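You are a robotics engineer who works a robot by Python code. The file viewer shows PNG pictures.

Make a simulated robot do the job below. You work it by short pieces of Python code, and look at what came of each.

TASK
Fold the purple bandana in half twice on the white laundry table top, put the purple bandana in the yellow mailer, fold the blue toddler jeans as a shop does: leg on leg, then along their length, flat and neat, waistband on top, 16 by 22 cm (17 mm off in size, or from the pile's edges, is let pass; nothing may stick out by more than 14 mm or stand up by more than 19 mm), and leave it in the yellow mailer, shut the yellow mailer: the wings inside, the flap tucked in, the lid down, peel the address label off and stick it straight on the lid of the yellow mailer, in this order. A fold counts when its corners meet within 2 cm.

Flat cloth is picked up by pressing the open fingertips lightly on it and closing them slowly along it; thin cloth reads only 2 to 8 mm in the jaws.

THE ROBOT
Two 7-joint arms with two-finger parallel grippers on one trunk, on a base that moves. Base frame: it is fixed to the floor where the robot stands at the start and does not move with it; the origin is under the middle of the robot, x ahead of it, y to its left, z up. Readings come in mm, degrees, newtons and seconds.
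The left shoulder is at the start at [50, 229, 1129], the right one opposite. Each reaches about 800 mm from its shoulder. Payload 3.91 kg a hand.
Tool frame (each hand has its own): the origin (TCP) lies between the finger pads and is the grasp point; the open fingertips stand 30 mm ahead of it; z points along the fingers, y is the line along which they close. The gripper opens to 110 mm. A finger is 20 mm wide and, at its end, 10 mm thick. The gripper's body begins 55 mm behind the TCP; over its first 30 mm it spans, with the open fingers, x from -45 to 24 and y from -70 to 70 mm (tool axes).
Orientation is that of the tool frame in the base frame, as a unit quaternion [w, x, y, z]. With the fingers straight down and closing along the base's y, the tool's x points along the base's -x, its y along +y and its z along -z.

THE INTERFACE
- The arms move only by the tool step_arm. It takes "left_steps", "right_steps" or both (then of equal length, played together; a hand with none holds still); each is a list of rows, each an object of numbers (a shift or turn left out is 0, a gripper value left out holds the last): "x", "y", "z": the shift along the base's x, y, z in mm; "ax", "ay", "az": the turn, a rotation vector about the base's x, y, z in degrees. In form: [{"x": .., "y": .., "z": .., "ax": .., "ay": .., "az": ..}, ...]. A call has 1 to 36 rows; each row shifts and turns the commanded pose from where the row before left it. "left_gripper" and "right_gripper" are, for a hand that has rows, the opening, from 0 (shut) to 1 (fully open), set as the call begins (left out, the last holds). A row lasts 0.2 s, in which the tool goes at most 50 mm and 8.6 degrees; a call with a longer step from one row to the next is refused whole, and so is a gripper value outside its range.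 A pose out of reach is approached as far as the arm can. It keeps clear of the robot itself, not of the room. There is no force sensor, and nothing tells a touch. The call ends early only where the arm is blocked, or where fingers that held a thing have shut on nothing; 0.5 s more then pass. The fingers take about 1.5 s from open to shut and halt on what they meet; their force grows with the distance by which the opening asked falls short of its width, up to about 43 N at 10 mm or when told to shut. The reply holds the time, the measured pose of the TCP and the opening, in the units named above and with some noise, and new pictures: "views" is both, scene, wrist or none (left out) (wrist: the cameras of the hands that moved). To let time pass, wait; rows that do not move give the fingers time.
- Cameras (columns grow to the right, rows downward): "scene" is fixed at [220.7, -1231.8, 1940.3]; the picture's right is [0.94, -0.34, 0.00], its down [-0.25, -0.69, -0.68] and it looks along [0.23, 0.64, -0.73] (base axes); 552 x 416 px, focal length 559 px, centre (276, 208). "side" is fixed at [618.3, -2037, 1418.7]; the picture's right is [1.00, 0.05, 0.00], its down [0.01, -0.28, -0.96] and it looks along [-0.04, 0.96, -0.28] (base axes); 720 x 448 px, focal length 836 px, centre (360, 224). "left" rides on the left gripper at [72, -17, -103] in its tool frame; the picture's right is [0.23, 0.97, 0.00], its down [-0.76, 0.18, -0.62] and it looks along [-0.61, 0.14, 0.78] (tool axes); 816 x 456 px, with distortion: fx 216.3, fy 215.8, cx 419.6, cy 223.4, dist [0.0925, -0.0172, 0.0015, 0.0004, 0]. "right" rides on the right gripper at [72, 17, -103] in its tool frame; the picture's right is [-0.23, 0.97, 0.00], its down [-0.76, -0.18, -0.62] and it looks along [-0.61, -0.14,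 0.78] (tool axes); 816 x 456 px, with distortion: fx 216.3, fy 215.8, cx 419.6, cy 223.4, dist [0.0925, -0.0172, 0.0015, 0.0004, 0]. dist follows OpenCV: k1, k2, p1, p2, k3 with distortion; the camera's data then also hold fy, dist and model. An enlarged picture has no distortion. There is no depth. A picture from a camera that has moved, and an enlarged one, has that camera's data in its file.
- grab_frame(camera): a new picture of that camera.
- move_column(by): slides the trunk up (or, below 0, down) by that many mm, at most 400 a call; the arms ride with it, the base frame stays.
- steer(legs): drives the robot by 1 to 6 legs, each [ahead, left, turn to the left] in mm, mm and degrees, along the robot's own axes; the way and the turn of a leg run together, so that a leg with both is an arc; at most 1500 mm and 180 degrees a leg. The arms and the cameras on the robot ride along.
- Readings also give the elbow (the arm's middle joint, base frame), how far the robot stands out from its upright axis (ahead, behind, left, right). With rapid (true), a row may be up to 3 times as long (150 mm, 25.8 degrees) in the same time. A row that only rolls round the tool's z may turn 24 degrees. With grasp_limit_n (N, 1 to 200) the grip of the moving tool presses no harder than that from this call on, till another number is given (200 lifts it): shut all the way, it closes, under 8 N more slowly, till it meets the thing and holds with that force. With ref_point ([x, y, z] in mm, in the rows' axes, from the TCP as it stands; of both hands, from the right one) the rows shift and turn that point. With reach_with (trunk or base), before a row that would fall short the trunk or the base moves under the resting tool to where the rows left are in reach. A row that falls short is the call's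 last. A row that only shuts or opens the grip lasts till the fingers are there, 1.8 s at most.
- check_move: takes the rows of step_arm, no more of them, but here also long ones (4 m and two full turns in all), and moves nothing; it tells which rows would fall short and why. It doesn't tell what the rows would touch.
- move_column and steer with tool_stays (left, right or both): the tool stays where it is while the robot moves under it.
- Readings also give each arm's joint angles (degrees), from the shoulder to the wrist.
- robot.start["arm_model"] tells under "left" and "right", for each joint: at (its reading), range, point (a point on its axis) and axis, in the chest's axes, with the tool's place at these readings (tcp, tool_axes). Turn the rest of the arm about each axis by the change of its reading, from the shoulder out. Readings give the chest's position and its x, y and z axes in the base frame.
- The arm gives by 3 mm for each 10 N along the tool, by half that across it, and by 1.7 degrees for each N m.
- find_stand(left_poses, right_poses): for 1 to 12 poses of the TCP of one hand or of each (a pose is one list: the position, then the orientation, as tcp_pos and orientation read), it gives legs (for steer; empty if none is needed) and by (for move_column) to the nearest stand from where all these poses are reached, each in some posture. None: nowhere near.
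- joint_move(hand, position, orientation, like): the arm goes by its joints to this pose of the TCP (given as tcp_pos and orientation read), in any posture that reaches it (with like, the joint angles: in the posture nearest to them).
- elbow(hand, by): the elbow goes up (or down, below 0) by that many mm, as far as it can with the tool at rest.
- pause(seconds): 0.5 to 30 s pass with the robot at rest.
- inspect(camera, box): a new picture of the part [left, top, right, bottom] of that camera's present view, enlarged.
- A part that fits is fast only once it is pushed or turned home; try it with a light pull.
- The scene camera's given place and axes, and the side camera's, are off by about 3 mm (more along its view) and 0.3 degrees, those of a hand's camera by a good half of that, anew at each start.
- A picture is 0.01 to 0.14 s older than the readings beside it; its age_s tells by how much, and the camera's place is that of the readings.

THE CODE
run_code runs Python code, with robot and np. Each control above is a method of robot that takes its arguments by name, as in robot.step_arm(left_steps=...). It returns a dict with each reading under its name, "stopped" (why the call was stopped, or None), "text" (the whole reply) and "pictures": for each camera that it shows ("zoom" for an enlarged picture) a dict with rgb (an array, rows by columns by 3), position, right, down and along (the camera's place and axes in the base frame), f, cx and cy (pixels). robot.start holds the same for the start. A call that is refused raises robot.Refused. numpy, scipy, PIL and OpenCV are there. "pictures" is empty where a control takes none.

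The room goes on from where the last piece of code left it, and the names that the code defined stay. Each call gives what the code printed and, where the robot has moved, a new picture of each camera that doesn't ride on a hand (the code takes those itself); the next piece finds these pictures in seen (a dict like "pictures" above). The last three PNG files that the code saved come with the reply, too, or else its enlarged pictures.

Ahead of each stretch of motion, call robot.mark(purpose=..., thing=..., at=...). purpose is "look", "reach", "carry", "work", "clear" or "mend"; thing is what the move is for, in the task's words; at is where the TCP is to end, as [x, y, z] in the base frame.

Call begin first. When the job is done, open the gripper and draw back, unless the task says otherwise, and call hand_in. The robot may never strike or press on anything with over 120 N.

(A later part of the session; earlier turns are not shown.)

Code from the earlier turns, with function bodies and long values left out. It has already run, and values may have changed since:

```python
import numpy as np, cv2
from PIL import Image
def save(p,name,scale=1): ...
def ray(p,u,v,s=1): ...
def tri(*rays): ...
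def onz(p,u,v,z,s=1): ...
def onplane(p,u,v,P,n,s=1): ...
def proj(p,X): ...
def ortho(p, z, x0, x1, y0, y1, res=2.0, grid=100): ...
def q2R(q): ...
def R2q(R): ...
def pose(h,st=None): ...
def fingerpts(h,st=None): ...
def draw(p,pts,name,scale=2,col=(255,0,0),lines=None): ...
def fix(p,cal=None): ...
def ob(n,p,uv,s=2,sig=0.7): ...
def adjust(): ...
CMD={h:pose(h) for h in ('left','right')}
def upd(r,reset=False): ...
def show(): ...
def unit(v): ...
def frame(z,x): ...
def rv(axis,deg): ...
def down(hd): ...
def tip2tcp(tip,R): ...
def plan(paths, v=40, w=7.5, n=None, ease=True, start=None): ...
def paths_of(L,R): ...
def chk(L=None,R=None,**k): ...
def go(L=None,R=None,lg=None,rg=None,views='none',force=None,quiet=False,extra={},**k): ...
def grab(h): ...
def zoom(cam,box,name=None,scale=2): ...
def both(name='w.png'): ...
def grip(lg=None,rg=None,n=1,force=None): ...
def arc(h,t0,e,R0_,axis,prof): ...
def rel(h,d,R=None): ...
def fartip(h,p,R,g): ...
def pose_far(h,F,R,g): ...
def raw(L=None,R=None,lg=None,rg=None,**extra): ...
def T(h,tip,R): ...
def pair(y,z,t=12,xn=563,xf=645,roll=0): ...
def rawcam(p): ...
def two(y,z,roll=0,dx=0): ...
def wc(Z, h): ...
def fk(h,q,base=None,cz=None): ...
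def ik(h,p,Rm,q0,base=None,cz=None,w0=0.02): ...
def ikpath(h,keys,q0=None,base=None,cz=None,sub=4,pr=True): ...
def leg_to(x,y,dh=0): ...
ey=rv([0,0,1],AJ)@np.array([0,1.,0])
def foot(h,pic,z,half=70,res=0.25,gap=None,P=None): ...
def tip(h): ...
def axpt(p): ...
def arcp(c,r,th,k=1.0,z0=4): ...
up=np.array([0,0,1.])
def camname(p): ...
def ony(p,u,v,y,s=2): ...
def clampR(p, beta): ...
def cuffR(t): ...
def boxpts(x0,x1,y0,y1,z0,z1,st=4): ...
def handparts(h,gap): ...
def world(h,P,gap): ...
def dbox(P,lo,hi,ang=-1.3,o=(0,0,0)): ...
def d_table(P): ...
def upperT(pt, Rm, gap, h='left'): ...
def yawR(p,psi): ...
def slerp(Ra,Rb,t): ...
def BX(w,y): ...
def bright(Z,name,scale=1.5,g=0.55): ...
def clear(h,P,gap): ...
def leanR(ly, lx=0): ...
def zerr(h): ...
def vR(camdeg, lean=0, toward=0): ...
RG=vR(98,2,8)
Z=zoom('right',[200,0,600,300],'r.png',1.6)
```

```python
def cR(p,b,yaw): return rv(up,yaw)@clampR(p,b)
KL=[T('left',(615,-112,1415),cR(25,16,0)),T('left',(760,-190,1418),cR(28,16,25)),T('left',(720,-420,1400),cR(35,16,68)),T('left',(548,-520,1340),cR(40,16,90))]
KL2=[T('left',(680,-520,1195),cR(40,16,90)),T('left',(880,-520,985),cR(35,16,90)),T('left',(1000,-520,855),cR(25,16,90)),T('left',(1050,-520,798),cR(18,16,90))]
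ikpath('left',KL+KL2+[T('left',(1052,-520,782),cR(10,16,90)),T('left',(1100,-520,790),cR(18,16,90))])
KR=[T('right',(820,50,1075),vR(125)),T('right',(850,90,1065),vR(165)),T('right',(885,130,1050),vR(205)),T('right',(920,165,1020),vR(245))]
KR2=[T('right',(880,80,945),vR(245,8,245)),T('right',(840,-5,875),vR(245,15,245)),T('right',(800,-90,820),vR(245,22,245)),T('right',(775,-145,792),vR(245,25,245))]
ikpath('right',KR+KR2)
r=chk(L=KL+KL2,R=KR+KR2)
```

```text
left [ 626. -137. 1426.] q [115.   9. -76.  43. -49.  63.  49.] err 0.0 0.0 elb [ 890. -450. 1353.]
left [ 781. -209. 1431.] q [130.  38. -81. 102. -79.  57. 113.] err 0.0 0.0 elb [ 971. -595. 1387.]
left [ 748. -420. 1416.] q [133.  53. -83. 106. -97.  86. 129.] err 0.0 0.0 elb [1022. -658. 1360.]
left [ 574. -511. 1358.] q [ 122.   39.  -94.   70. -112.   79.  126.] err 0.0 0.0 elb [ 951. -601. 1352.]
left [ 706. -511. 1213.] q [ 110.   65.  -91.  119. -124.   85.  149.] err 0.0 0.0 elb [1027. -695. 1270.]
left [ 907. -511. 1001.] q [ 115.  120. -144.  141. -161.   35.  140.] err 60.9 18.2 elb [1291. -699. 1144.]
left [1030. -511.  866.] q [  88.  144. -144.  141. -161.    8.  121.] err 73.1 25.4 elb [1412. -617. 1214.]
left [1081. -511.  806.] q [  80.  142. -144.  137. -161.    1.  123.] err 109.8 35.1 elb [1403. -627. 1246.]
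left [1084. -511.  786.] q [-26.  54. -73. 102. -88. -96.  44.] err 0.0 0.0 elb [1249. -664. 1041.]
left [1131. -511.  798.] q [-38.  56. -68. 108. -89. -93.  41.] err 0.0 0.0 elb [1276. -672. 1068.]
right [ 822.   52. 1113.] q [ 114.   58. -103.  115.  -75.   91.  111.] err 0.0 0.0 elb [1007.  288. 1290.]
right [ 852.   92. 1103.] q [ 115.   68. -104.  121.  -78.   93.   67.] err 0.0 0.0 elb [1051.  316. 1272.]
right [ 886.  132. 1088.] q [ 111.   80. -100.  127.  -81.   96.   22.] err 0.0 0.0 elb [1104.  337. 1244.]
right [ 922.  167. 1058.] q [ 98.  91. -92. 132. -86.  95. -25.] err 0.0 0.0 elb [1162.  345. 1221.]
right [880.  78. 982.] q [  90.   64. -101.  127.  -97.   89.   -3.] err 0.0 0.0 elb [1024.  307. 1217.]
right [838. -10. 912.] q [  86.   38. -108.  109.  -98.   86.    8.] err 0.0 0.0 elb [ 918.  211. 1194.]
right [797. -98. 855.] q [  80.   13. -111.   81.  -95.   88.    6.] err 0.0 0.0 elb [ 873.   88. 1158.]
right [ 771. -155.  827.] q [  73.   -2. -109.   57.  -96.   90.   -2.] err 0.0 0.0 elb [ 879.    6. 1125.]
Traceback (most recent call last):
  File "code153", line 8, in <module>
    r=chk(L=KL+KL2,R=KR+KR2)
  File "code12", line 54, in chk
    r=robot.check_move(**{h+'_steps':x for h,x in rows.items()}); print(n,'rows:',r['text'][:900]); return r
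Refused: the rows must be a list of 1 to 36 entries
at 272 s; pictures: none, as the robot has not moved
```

```python
def parkkeys(end,yaw,pe,b=16):
    d=rv(up,yaw)@ey; e=np.array([end[0],end[1],0.])
    f=lambda s,z,p: T('left',e+d*s+up*z,cR(p,b,yaw))
    st=e+d*505
    mid=0.5*(np.array([760,-130,0])+st)
    return [T('left',(615,-112,1415),cR(25,16,0)),T('left',(760,-135,1418),cR(28,16,yaw*0.4)),T('left',(mid[0],mid[1],1395),cR(35,16,yaw*0.7)),f(505,1340,40),f(370,1195,42),f(170,985,42),f(50,855,(pe+42)/2),f(0,800,pe)]
for end,yaw,pe in [((900,-724),0,38),((930,-724),15,35),((870,-724),0,40),((900,-724),10,35)]:
    print(end,yaw,pe); q,w=ikpath('left',parkkeys(end,yaw,pe)); print('worst',w)
```

```text
(900, -724) 0 38
left [ 626. -137. 1426.] q [115.   9. -76.  43. -49.  63.  49.] err 0.0 0.0 elb [ 890. -450. 1353.]
left [ 771. -159. 1431.] q [120.  29. -75.  87. -57.  56.  77.] err 0.0 0.0 elb [ 929. -557. 1365.]
left [ 848. -197. 1411.] q [122.  38. -70. 104. -60.  63.  87.] err 0.0 0.0 elb [ 955. -599. 1361.]
left [ 924. -240. 1358.] q [121.  50. -65. 123. -59.  65.  96.] err 0.0 0.0 elb [ 988. -648. 1337.]
left [ 921. -374. 1214.] q [100.  89. -70. 140. -53.  60.  60.] err 0.0 0.0 elb [1144. -733. 1231.]
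left [ 916. -574. 1004.] q [  79.  109. -100.  114.  -41.   57.  -14.] err 0.0 0.0 elb [1246. -724. 1232.]
left [ 912. -695.  873.] q [  51.   89. -100.   72.  -13.   66.  -54.] err 0.0 0.0 elb [1149. -733. 1202.]
left [ 911. -745.  817.] q [ 34.  72. -88.  39.  -8.  83. -62.] err 0.0 0.0 elb [1101. -711. 1125.]
worst 0.03531573269198288
(930, -724) 15 35
left [ 626. -137. 1426.] q [115.   9. -76.  43. -49.  63.  49.] err 0.0 0.0 elb [ 890. -450. 1353.]
left [ 774. -158. 1431.] q [123.  30. -78.  91. -63.  53.  87.] err 0.0 0.0 elb [ 937. -561. 1375.]
left [ 801. -202. 1411.] q [123.  37. -74. 100. -68.  63.  94.] err 0.0 0.0 elb [ 952. -591. 1366.]
left [ 828. -251. 1358.] q [120.  47. -73. 114. -72.  67. 101.] err 0.0 0.0 elb [ 976. -635. 1339.]
left [ 860. -382. 1214.] q [103.  83. -75. 136. -70.  58.  78.] err 0.0 0.0 elb [1113. -729. 1237.]
left [ 907. -576. 1004.] q [  85.  114. -106.  120.  -47.   46.   -0.] err 0.0 0.0 elb [1273. -716. 1225.]
left [ 935. -694.  872.] q [  56.   96. -111.   83.   -0.   55.  -56.] err 0.0 0.0 elb [1183. -734. 1223.]
left [ 947. -744.  816.] q [ 27.  81. -94.  55.  13.  72. -66.] err 0.0 0.0 elb [1137. -726. 1159.]
worst 0.028980904865649703
(870, -724) 0 40
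left [ 626. -137. 1426.] q [115.   9. -76.  43. -49.  63.  49.] err 0.0 0.0 elb [ 890. -450. 1353.]
left [ 771. -159. 1431.] q [120.  29. -75.  87. -57.  56.  77.] err 0.0 0.0 elb [ 929. -557. 1365.]
left [ 833. -197. 1411.] q [121.  37. -71. 101. -59.  63.  85.] err 0.0 0.0 elb [ 950. -595. 1359.]
left [ 894. -240. 1358.] q [119.  49. -67. 119. -60.  65.  91.] err 0.0 0.0 elb [ 981. -643. 1333.]
left [ 891. -374. 1214.] q [ 99.  84. -71. 135. -55.  60.  59.] err 0.0 0.0 elb [1119. -730. 1234.]
left [ 886. -574. 1004.] q [ 76. 103. -97. 110. -40.  56. -13.] err 0.0 0.0 elb [1216. -730. 1230.]
left [ 882. -694.  873.] q [ 51.  85. -95.  69. -16.  67. -50.] err 0.0 0.0 elb [1133. -731. 1191.]
left [ 881. -745.  818.] q [ 38.  69. -86.  35. -13.  83. -59.] err 0.0 0.0 elb [1086. -705. 1118.]
worst 0.023079884939868546
(900, -724) 10 35
left [ 626. -137. 1426.] q [115.   9. -76.  43. -49.  63.  49.] err 0.0 0.0 elb [ 890. -450. 1353.]
left [ 773. -159. 1431.] q [122.  30. -77.  90. -61.  54.  83.] err 0.0 0.0 elb [ 934. -560. 1371.]
left [ 807. -199. 1411.] q [122.  36. -73.  99. -65.  63.  90.] err 0.0 0.0 elb [ 950. -590. 1364.]
left [ 840. -244. 1358.] q [120.  47. -72. 114. -68.  66.  96.] err 0.0 0.0 elb [ 973. -634. 1337.]
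left [ 860. -377. 1214.] q [101.  82. -74. 134. -66.  58.  71.] err 0.0 0.0 elb [1106. -727. 1237.]
left [ 890. -574. 1004.] q [  81.  108. -102.  116.  -43.   48.   -5.] err 0.0 0.0 elb [1243. -725. 1228.]
left [ 908. -694.  872.] q [  52.   91. -103.   77.   -5.   59.  -53.] err 0.0 0.0 elb [1159. -734. 1209.]
left [ 915. -745.  816.] q [ 30.  75. -90.  45.   4.  78. -61.] err 0.0 0.0 elb [1117. -718. 1136.]
worst 0.021628135176809477
at 272 s; pictures: none, as the robot has not moved
```

```python
PK=parkkeys((920,-724),12,36)
PK[0]=T('left',(611,-108,1420),cR(24,16,0)); PK[1]=T('left',(760,-130,1422),cR(26,16,5))
KR=[T('right',(812,38,1075),vR(118)),T('right',(850,90,1072),vR(165)),T('right',(885,130,1060),vR(205)),T('right',(915,160,1030),vR(245))]
robot.mark(purpose='mend',thing='purple bandana',at=[917,162,1068])
r=chk(L=PK[:4],R=KR,v=28,w=8.4)
if 'every row' in r['text']:
    go(L=PK[:4],R=KR,v=28,w=8.4)
    Zs=zoom('side',[380,60,620,330],'s.png',1.5)
    Zc=zoom('scene',[250,20,500,260],'c.png',1.7)
```

```text
20 rows: every row is in reach
left [ 842.4 -245.7 1358. ] err [-0.9  0.5  0.2] [ 0.  -0.2 -0.1] gap 6.5 elb [1013.2, -641.1, 1376.0] q [135.5, 49.1, -89.8, 115.5, -60.5, 56.5, 93.9]
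right [ 916.3  162.6 1068.7] err [-0.2  0.9  1.1] [-0.1  0.2  0.1] gap 1.7 elb [1153.1, 346.0, 1223.0] q [86.8, 89.6, -78.3, 131.4, -84.3, 96.2, -23.5]
t 279.1 base [1221.0, -195.0, 179.5] chest [1219.7, -193.1, 1220.3] out [420.0, 300.0, 510.0, 600.0] stopped None
at 280 s; pictures: scene, side, s.png, c.png
```

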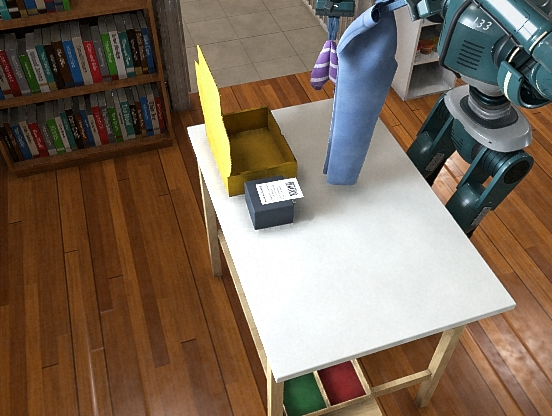

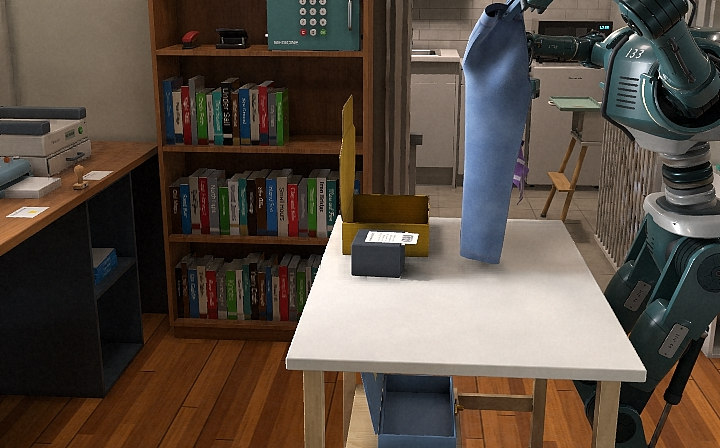

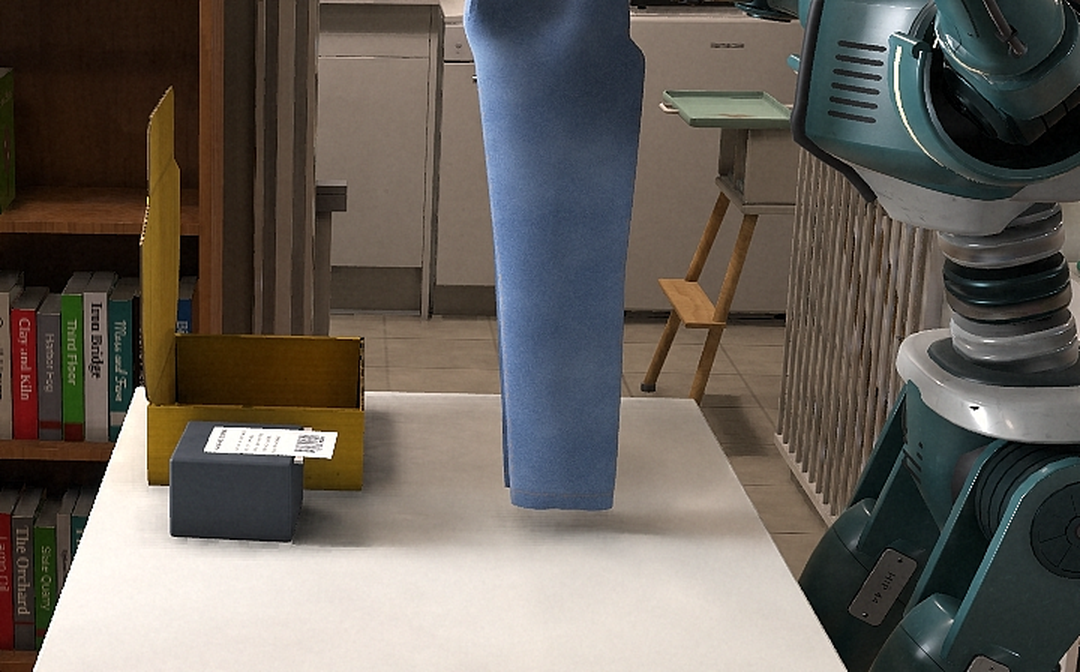

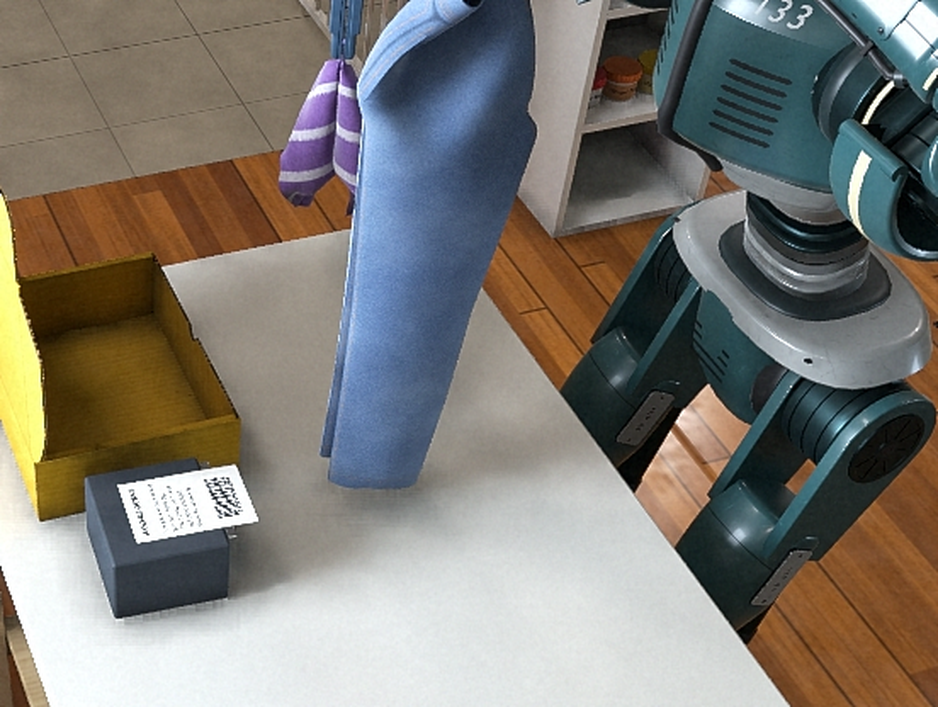

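```python
dJ=rv(up,12)@ey; eJ=np.array([920,-724,0.])
fJ=lambda s,z,p: T('left',eJ+dJ*s+up*z,cR(p,16,12))
KL2=[fJ(350,1200,42),fJ(160,985,42),fJ(45,855,39),fJ(0,800,36)]
KR2=[T('right',(878,80,945),vR(243,8,243)),T('right',(838,0,868),vR(242,15,242)),T('right',(805,-62,815),vR(240,22,240)),T('right',(785,-100,795),vR(240,25,240))]
robot.mark(purpose='mend',thing='purple bandana',at=[780,-110,830])
r=chk(L=KL2,R=KR2,v=32)
if 'every row' in r['text']:
    go(L=KL2,R=KR2,v=32)
    a,b=both('w.png')
    Zc=zoom('scene',[250,60,540,380],'c.png',1.7)
```

```text
25 rows: every row is in reach
left [ 934.8 -742.4  817.1] err [-1.1  1.5  0.8] [-0.2 -0.2 -0.1] gap 6.5 elb [1099.1, -719.8, 1165.9] q [60.9, 76.7, -138.7, 52.4, 24.3, 75.2, -71.5]
right [ 780.1 -108.2  831. ] err [-0.1  1.1  1.2] [-0.1  0.   0.1] gap 1.7 elb [884.0, 64.9, 1105.9] q [69.1, 8.5, -99.6, 67.9, -103.9, 95.9, 3.0]
t 285.3 base [1221.0, -194.9, 179.5] chest [1219.9, -192.8, 1219.8] out [530.0, 300.0, 740.0, 320.0] stopped None
at 285 s; pictures: scene, side, w.png, c.png
```

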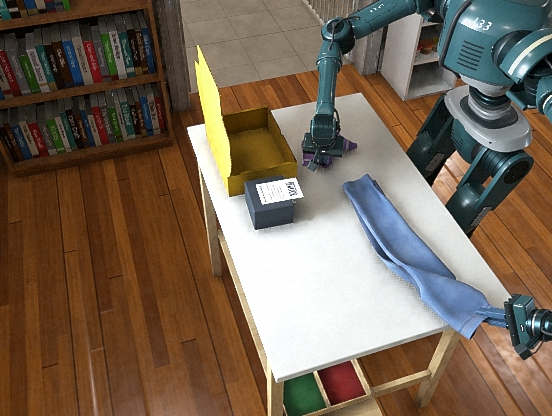

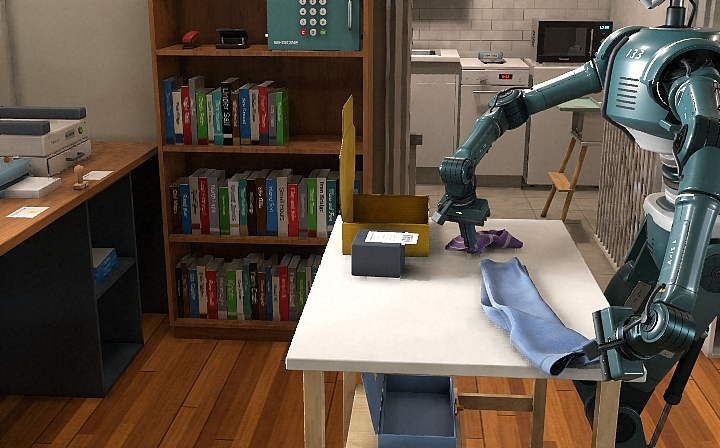

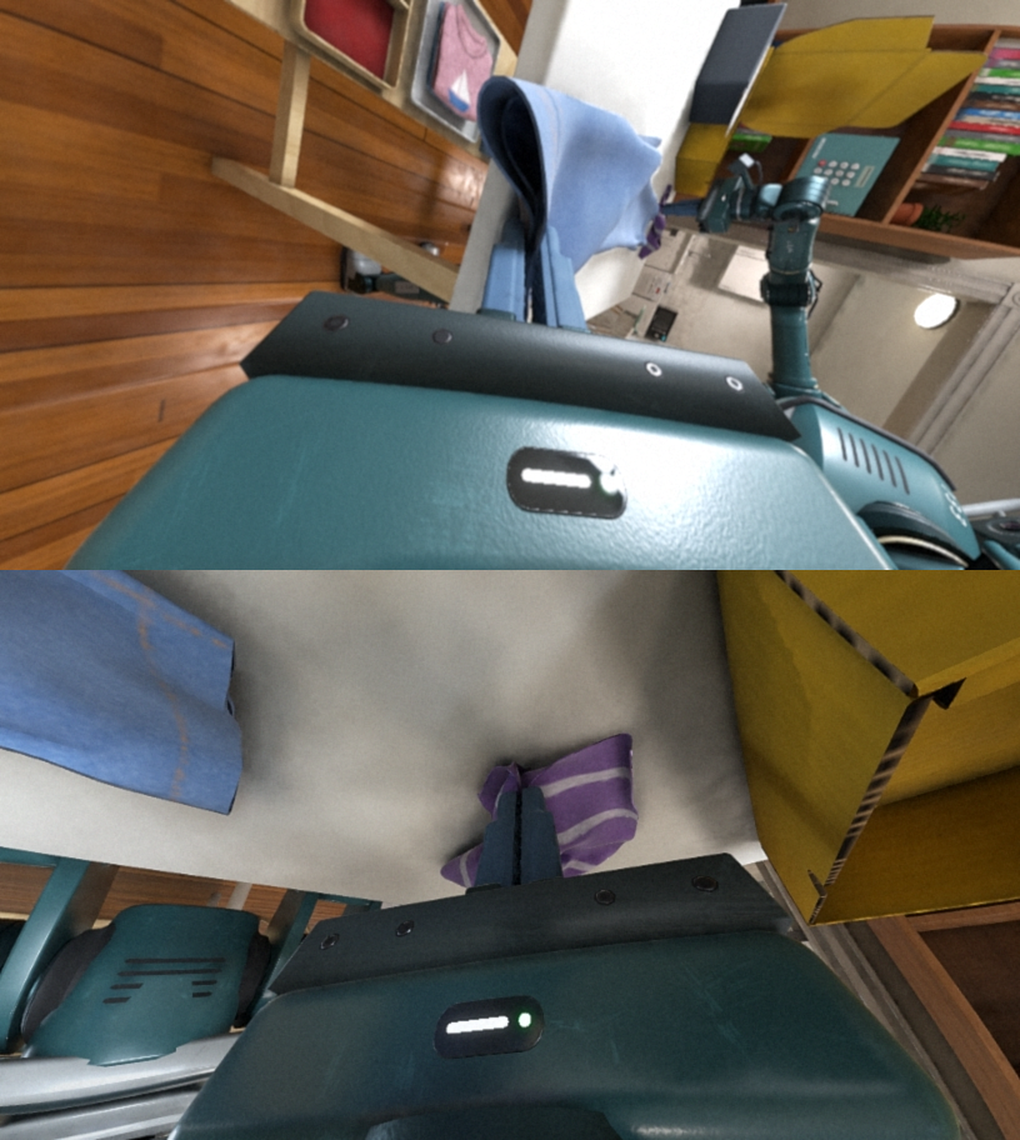

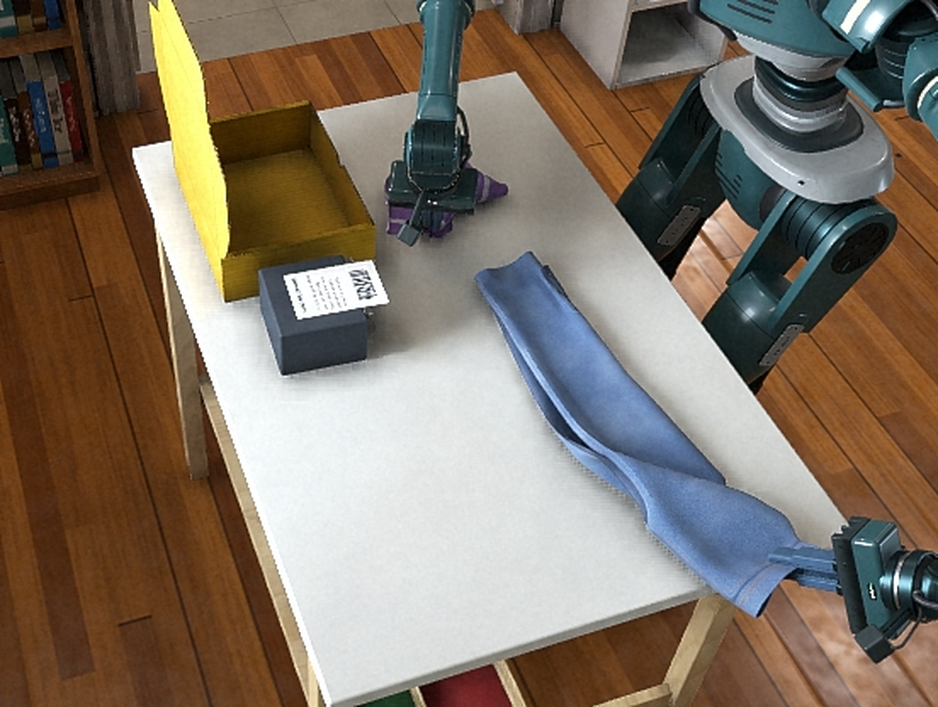

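```python
Zc=zoom('scene',[330,160,510,350],'c.png',2)
Zs=zoom('side',[440,220,640,390],'s.png',1.8)
im=ortho(Zc,783,700,1060,-790,-150,0.6,50); Image.fromarray(im).save('o.png')
```

```text
at 285 s; pictures: c.png, s.png, o.png
```

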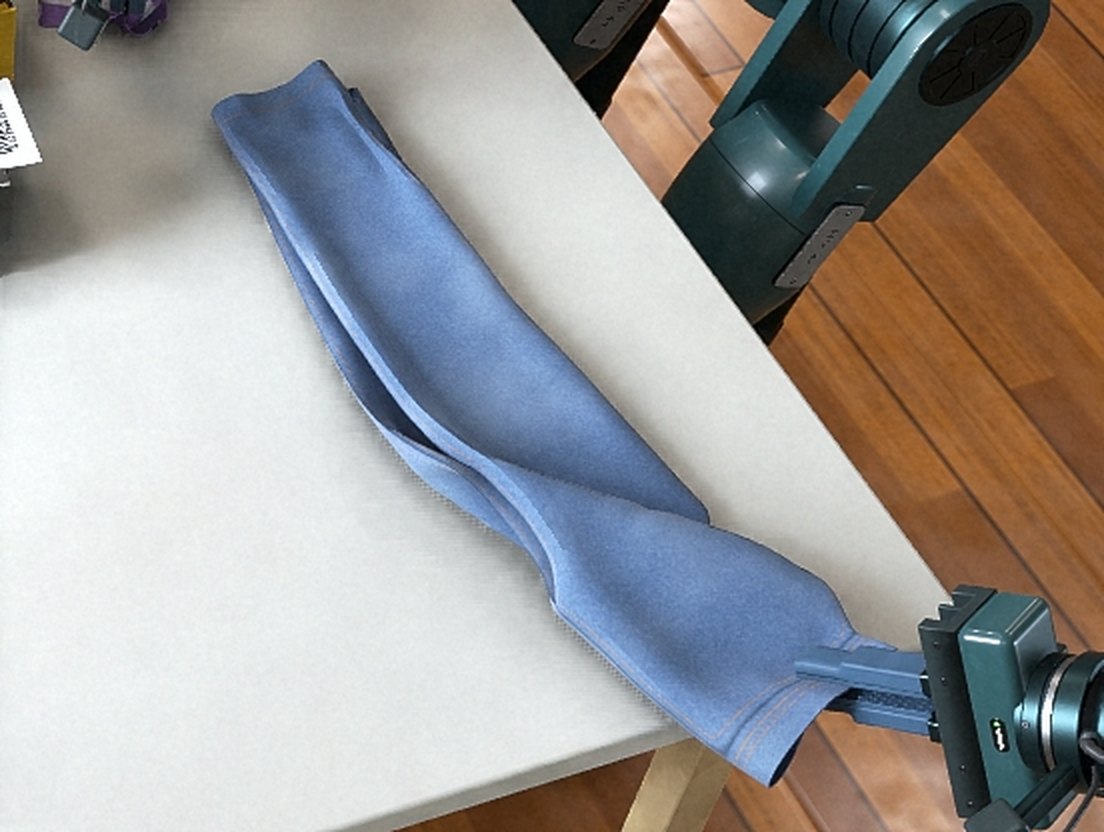

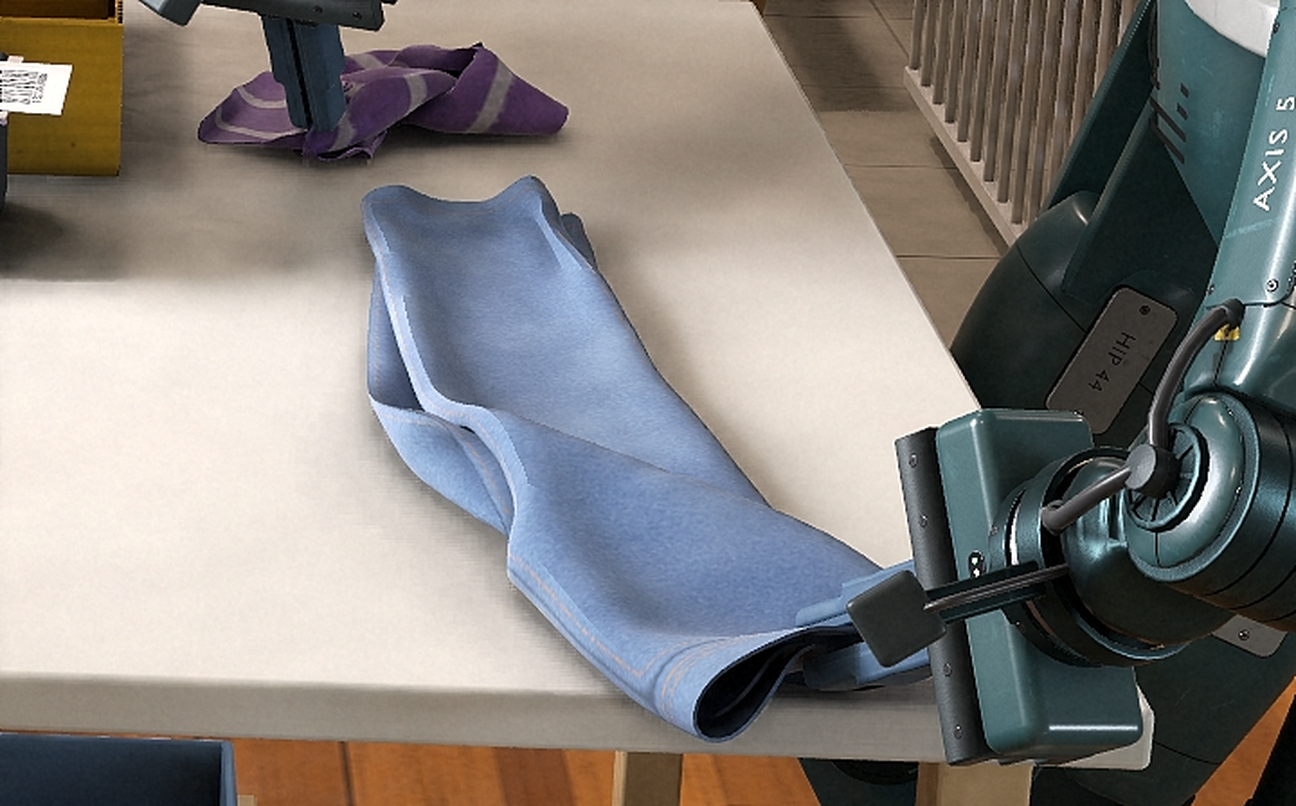

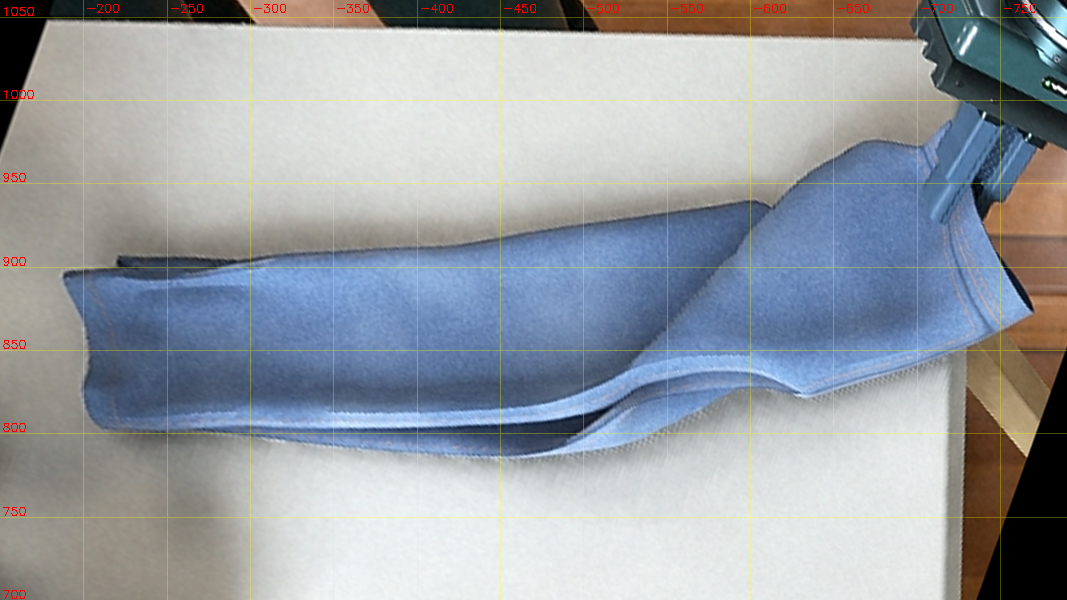

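```python
KL=[T('left',(893,-712,850),cR(42,16,9)),T('left',(866,-722,835),cR(43,16,6)),T('left',(861,-738,803),cR(43,16,6))]
ikpath('left',KL)
zr=CMD['right'][1][:,2]
RA=vR(215,0,0)
KR=[rel('right',(0,0,0)),rel('right',-zr*45+up*15),T('right',(880,20,960),RA)]
ikpath('right',KR)
robot.mark(purpose='mend',thing='blue toddler jeans',at=[872,-757,824])
r=chk(L=KL,R=KR,v=16)
if 'every row' in r['text']:
    raw(R=[rel('right',(0,0,0))],rg=34)
    go(L=KL,R=KR,v=22)
    Zc=zoom('scene',[280,90,510,370],'c.png',2)
    im=ortho(Zc,783,700,1060,-790,150,0.75,50); Image.fromarray(im).save('o.png')
    Z=zoom('right',[200,60,620,330]); bright(Z,'r.png',1.4,0.8)
```

```text
left [ 908. -731.  869.] q [ 44.  89. -94.  68.  -8.  64. -53.] err 0.0 0.0 elb [1151. -733. 1202.]
left [ 879. -741.  854.] q [ 38.  82. -84.  57. -14.  69. -51.] err 0.0 0.0 elb [1125. -727. 1170.]
left [ 874. -757.  822.] q [ 34.  73. -80.  41. -15.  75. -54.] err 0.0 0.0 elb [1102. -713. 1130.]
right [ 780. -109.  830.] q [  75.    7. -110.   68.  -95.   90.    4.] err 0.0 0.0 elb [ 876.   56. 1132.]
right [ 771. -126.  886.] q [  83.    5. -111.   69.  -87.   92.    5.] err 0.0 0.0 elb [ 866.   47. 1174.]
right [882.  22. 998.] q [  95.   60. -103.  130.  -93.   82.   35.] err 0.0 0.0 elb [1002.  294. 1231.]
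23 rows: every row is in reach
left [ 935.3 -742.6  817.1] err [-0.6  1.3  0.8] [-0.3 -0.2  0.1] gap 6.5 elb [1099.1, -719.8, 1165.9] q [61.2, 76.8, -138.8, 52.6, 24.1, 75.0, -71.4]
right [ 780.1 -108.2  830.9] err [-0.1  1.1  1.1] [-0.1  0.   0.1] gap 33.7 elb [884.0, 64.9, 1105.9] q [69.1, 8.5, -99.6, 67.9, -103.9, 95.8, 3.0]
t 286.1 base [1221.0, -195.0, 179.5] chest [1219.8, -192.9, 1219.8] out [530.0, 300.0, 740.0, 320.0] stopped None
left [ 874.5 -755.2  823. ] err [0.1 1.7 1. ] [-0.  -0.2  0.1] gap 6.5 elb [1076.0, -710.0, 1149.8] q [57.1, 71.9, -120.7, 42.0, 6.0, 74.5, -61.6]
right [881.   22.7 998.4] err [-0.5  1.   0.8] [-0.1  0.1  0. ] gap 33.7 elb [1006.0, 297.0, 1184.2] q [77.1, 60.0, -82.4, 130.3, -97.3, 91.2, 34.3]
t 290.0 base [1221.0, -195.0, 179.5] chest [1219.8, -193.0, 1220.0] out [440.0, 300.0, 740.0, 550.0] stopped None
at 290 s; pictures: scene, side, c.png, o.png, r.png
```

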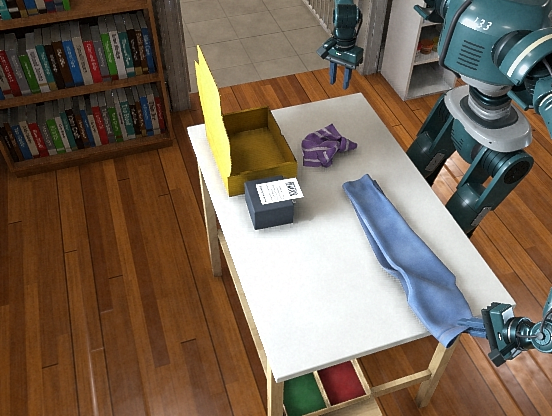

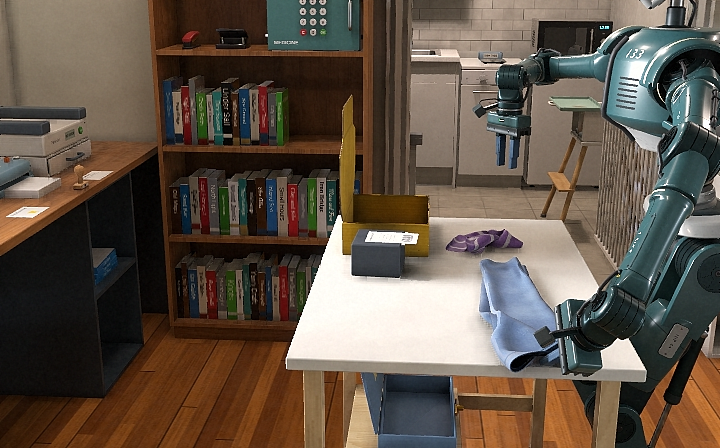

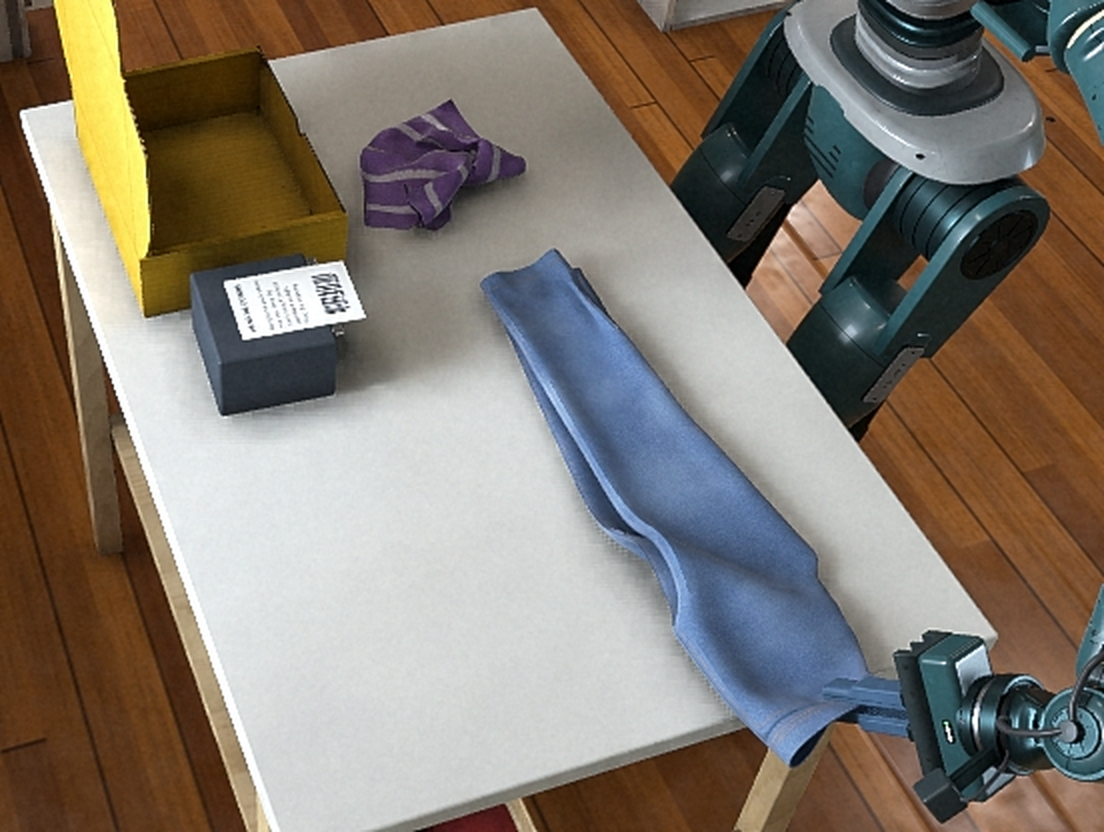

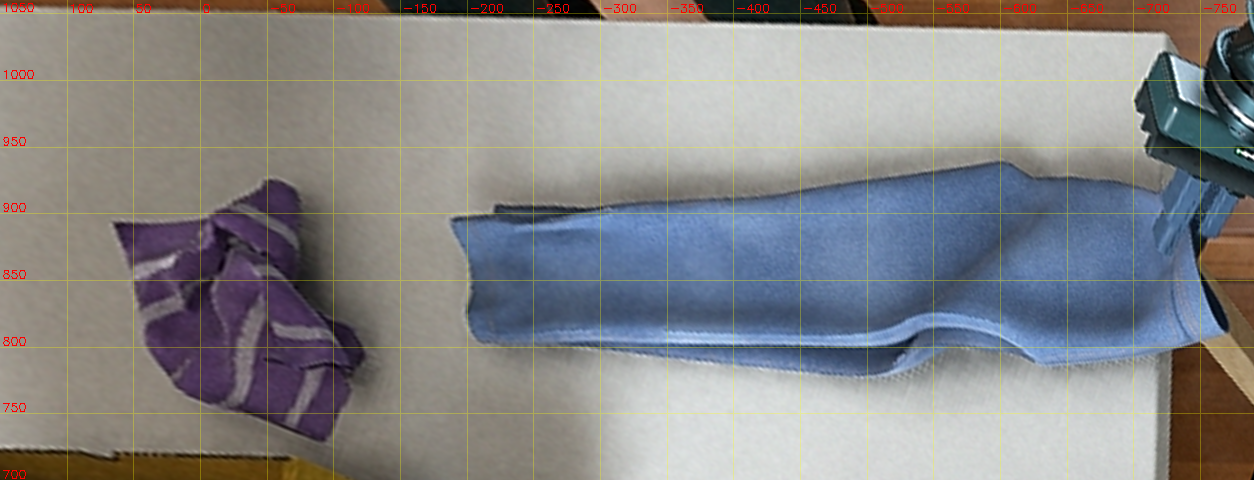

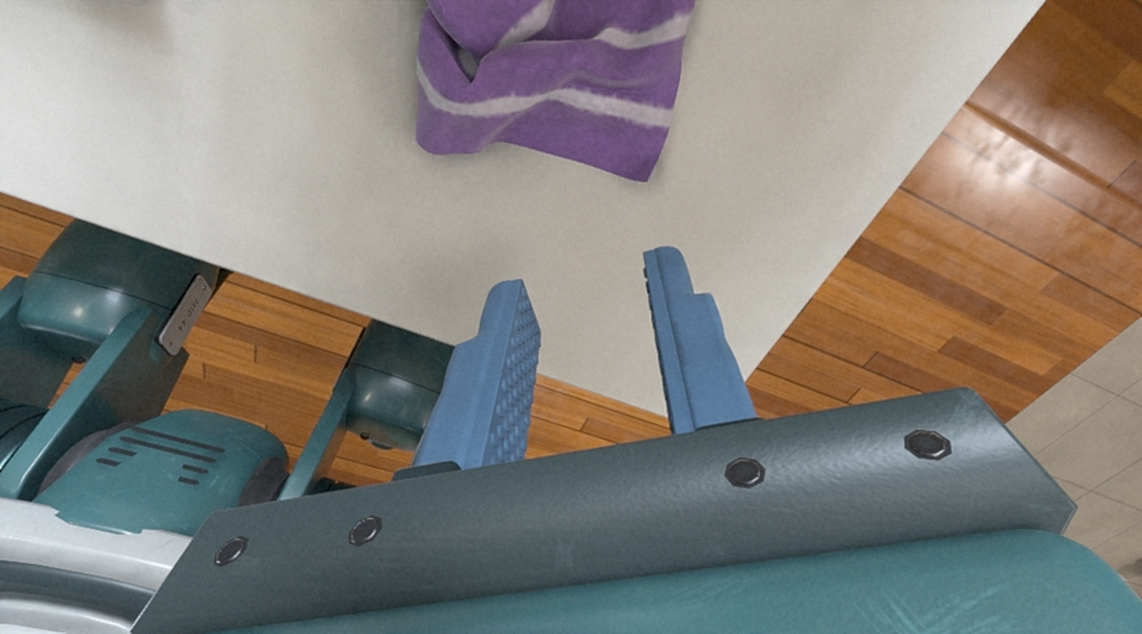

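```python
zl=CMD['left'][1][:,2]
LA=vR(135,0,0)
KL=[rel('left',-zl*48+np.array([0,-6,-2])),T('left',(890,-690,930),cR(55,14,6)),T('left',(880,-480,970),slerp(cR(55,14,6),LA,0.55)),T('left',(860,-220,960),LA)]
ikpath('left',KL)
robot.mark(purpose='clear',thing='blue toddler jeans',at=[863,-218,990])
r=chk(L=KL,v=42)
if 'every row' in r['text']:
    raw(L=[rel('left',(0,0,0))],lg=30)
    go(L=KL,v=42)
Z=zoom('right',[280,0,560,160]); bright(Z,'r.png',1.6,0.7)
Z2=zoom('left',[280,0,560,200]); bright(Z2,'l.png',1.6,0.7)
Zc=zoom('scene',[290,110,370,180],'c.png',2)
```

```text
left [ 890. -795.  851.] q [ 42.  73. -93.  32.  -9.  84. -57.] err 0.0 0.0 elb [1093. -713. 1138.]
left [ 902. -705.  953.] q [ 42. 104. -76.  92. -34.  56. -30.] err 0.0 0.0 elb [1199. -730. 1264.]
left [ 885. -487.  998.] q [ 46.  86. -54. 129. -87.  72.  19.] err 0.0 0.0 elb [1131. -731. 1202.]
left [ 864. -218.  989.] q [ 86.  22. -93. 113. -95.  87.  47.] err 0.0 0.0 elb [ 874. -519. 1198.]
18 rows: every row is in reach
left [ 874.4 -755.2  822.8] err [-0.   1.7  0.8] [-0.  -0.2  0.1] gap 29.6 elb [1076.0, -710.0, 1149.8] q [57.0, 71.9, -120.7, 41.9, 6.1, 74.5, -61.6]
right [881.2  22.5 998.5] err [-0.3  0.8  0.9] [-0.1 -0.   0. ] gap 33.7 elb [1005.0, 296.1, 1184.0] q [77.1, 59.9, -82.5, 130.3, -97.2, 91.3, 34.4]
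t 290.7 base [1221.0, -195.0, 179.5] chest [1219.9, -193.0, 1220.0] out [440.0, 300.0, 740.0, 550.0] stopped None
left [ 862.7 -217.5  989.8] err [-0.8  1.   0.5] [-0.2 -0.2 -0. ] gap 29.6 elb [871.9, -517.0, 1200.0] q [87.2, 22.0, -94.0, 113.2, -94.3, 86.5, 46.9]
right [881.3  22.4 998.5] err [-0.2  0.7  0.9] [-0.1 -0.   0. ] gap 33.7 elb [1005.1, 296.1, 1181.8] q [77.5, 59.9, -82.2, 130.4, -96.6, 91.7, 34.4]
t 294.8 base [1221.0, -195.0, 179.5] chest [1219.7, -193.0, 1216.1] out [450.0, 300.0, 380.0, 550.0] stopped None
at 295 s; pictures: scene, side, r.png, l.png, c.png
```

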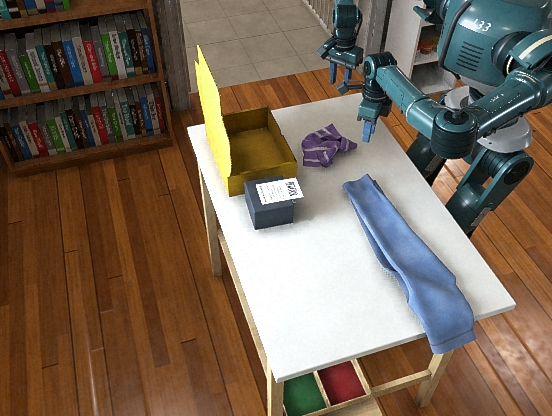

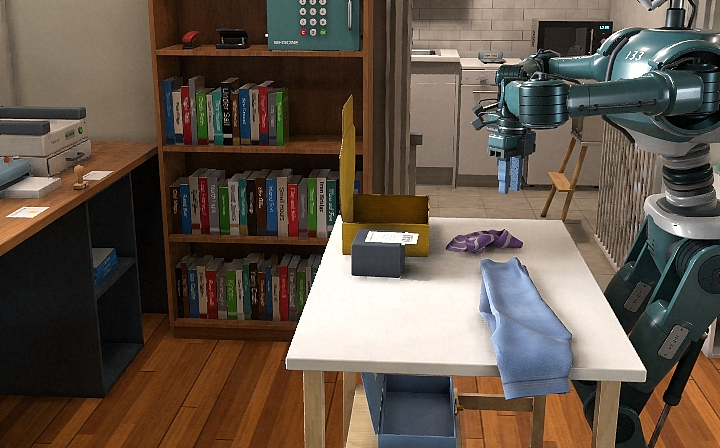

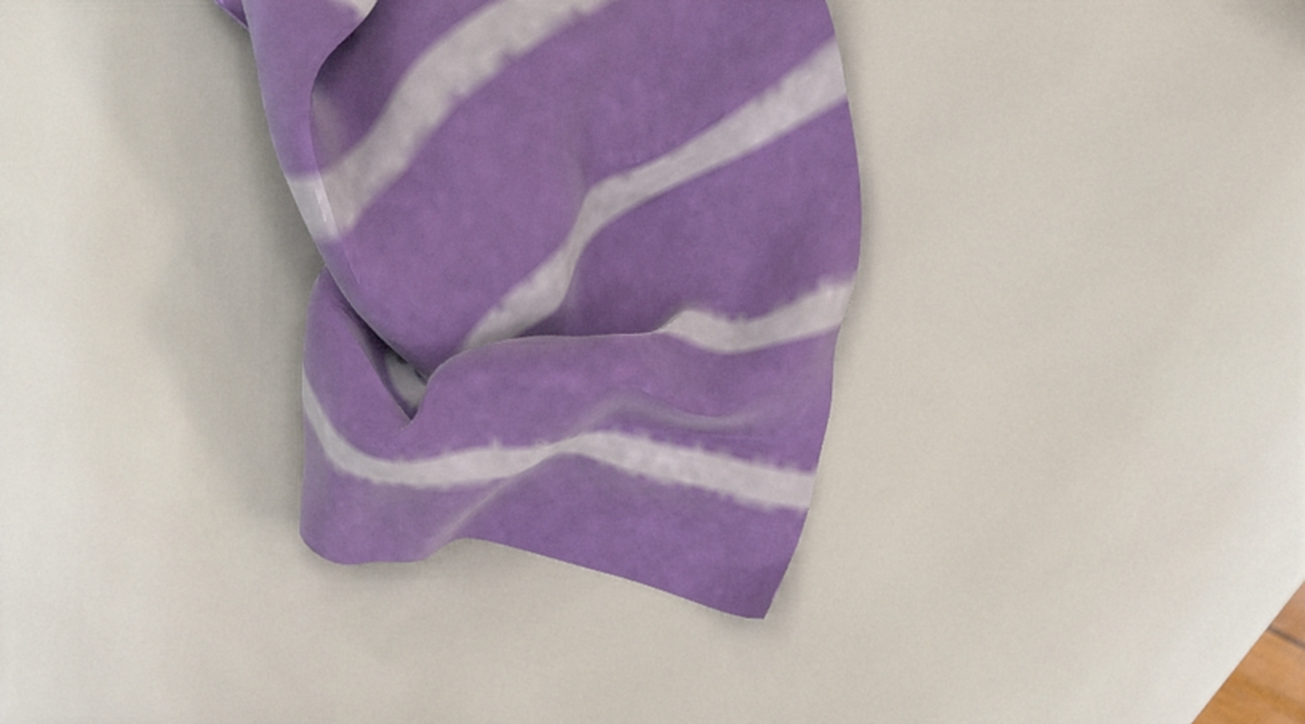

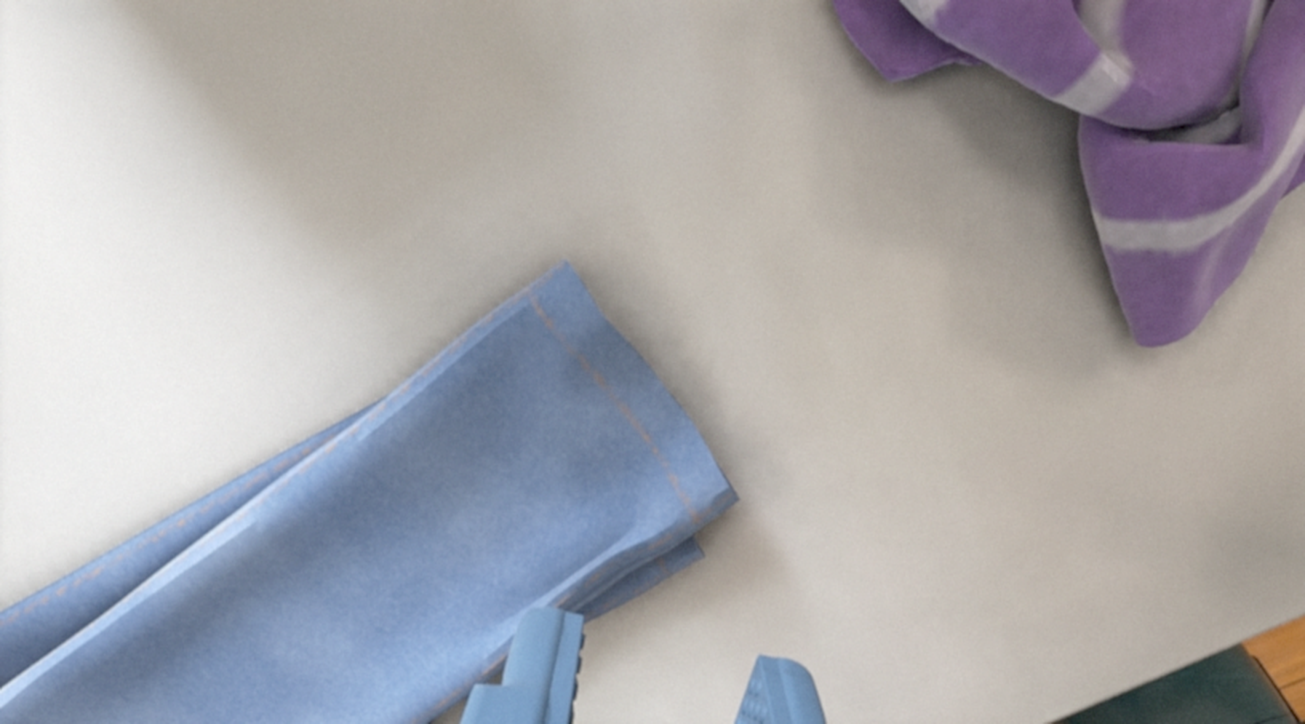

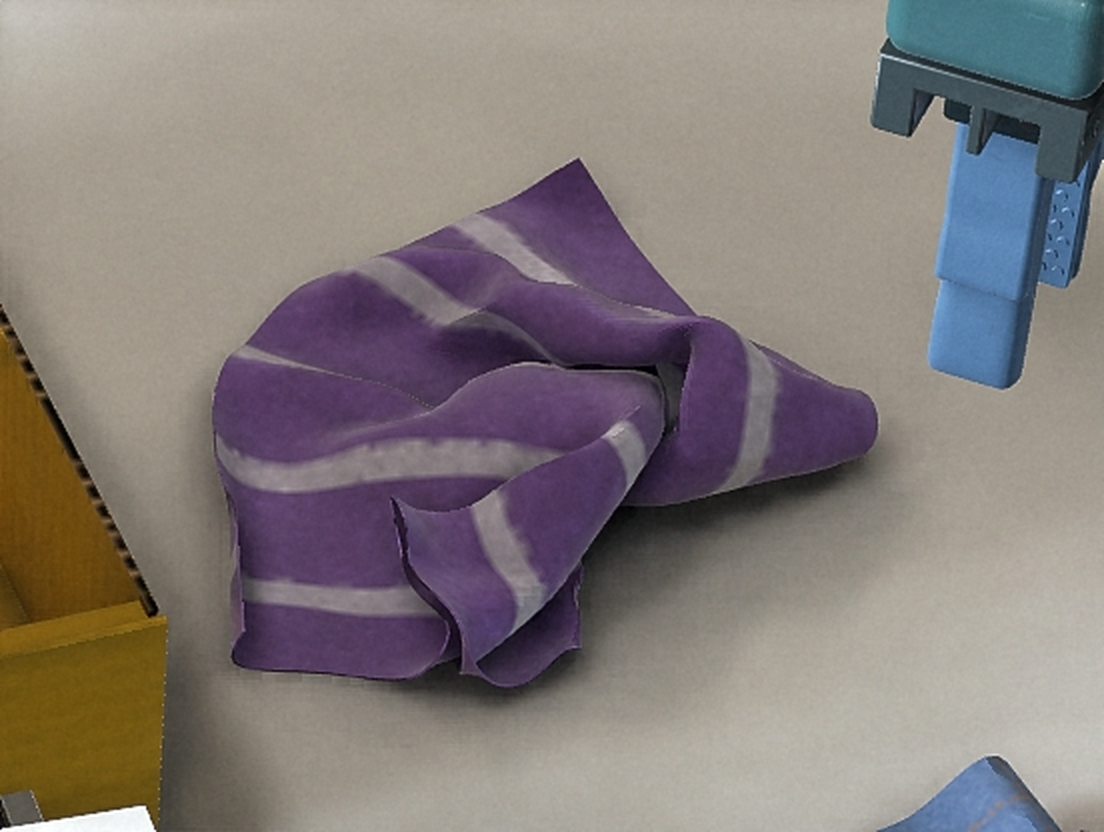

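```python
Zr=wc(Z,'right'); s=1.6
for nm,(u_,v_) in {'P1':(765,618),'long edge':(820,450),'long edge2':(835,360),'side':(600,572)}.items(): print(nm,onz(Zr,u_,v_,779,s))
for nm,(u_,v_) in {'P1':(580,158),'P2':(235,660),'e':(232,520),'e2':(214,420),'s':(400,680)}.items(): print(nm,onz(Zc,u_,v_,781,2))
RR=vR(197,1,107); RL=vR(250,3,340)
KR=[T('right',(884,45,900),vR(205)),T('right',(881,58,835),RR)]
KL=[T('left',(790,-150,905),vR(195)),T('left',(738,-78,835),RL)]
ikpath('left',KL+[T('left',(735,-82,779),RL)]); ikpath('right',KR)
print(clear('left',T('left',(735,-82,779),RL),24))
robot.mark(purpose='reach',thing='purple bandana',at=[742,-77,864])
r=chk(L=KL,R=KR)
if 'every row' in r['text']:
    go(L=KL,R=KR,lg=26,rg=23)
    Zl=zoom('left',[280,60,560,280]); bright(Zl,'l.png',1.5,0.7)
    Zr=zoom('right',[280,60,560,280]); bright(Zr,'r.png',1.5,0.7)
```

```text
P1 [889.5  61.4 779. ]
long edge [844.   55.8 779. ]
long edge2 [824.2  49.8 779. ]
side [895.4  11.7 779. ]
P1 [895.   68.1 781. ]
P2 [729.9 -88.8 781. ]
e [749.  -38.9 781. ]
e2 [ 7.592e+02 -4.000e-01  7.810e+02]
s [ 766.8 -109.9  781. ]
left [ 794. -148.  934.] q [  85.    6. -101.   86.  -94.   78.   96.] err 0.0 0.0 elb [ 860. -435. 1187.]
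left [743. -77. 864.] q [  72.  -11.  -96.   53. -105.   76.  138.] err 0.0 0.0 elb [ 884. -342. 1123.]
left [740. -81. 808.] q [  65.  -14.  -94.   43. -111.   72.  132.] err 0.0 0.0 elb [ 903. -327. 1088.]
right [886.  47. 938.] q [  77.   64.  -95.  129. -105.   81.   40.] err 0.0 0.0 elb [1027.  307. 1181.]
right [882.  60. 873.] q [  66.   64.  -95.  122. -113.   73.   44.] err 0.0 0.0 elb [1035.  306. 1153.]
{'wall-y': (34, 'rail'), 'wall+y': (167, 'rail'), 'front': (7, 'rail'), 'lid': (186, 'rail'), 'disp': (63, 'cam')}
17 rows: every row is in reach
left [742.5 -75.7 864.7] err [-0.5  1.3  0.4] [-0.1  0.2  0.2] gap 25.5 elb [885.0, -341.2, 1119.9] q [71.0, -10.9, -94.5, 53.3, -107.3, 76.3, 137.8]
right [882.5  60.9 872.9] err [0.2 0.7 0.3] [0.2 0.1 0.1] gap 22.8 elb [1037.1, 307.2, 1146.1] q [61.9, 63.7, -90.2, 122.0, -113.9, 74.9, 43.7]
t 298.7 base [1221.0, -195.0, 179.5] chest [1219.8, -193.2, 1219.1] out [540.0, 300.0, 300.0, 560.0] stopped None
at 299 s; pictures: scene, side, l.png, r.png
```

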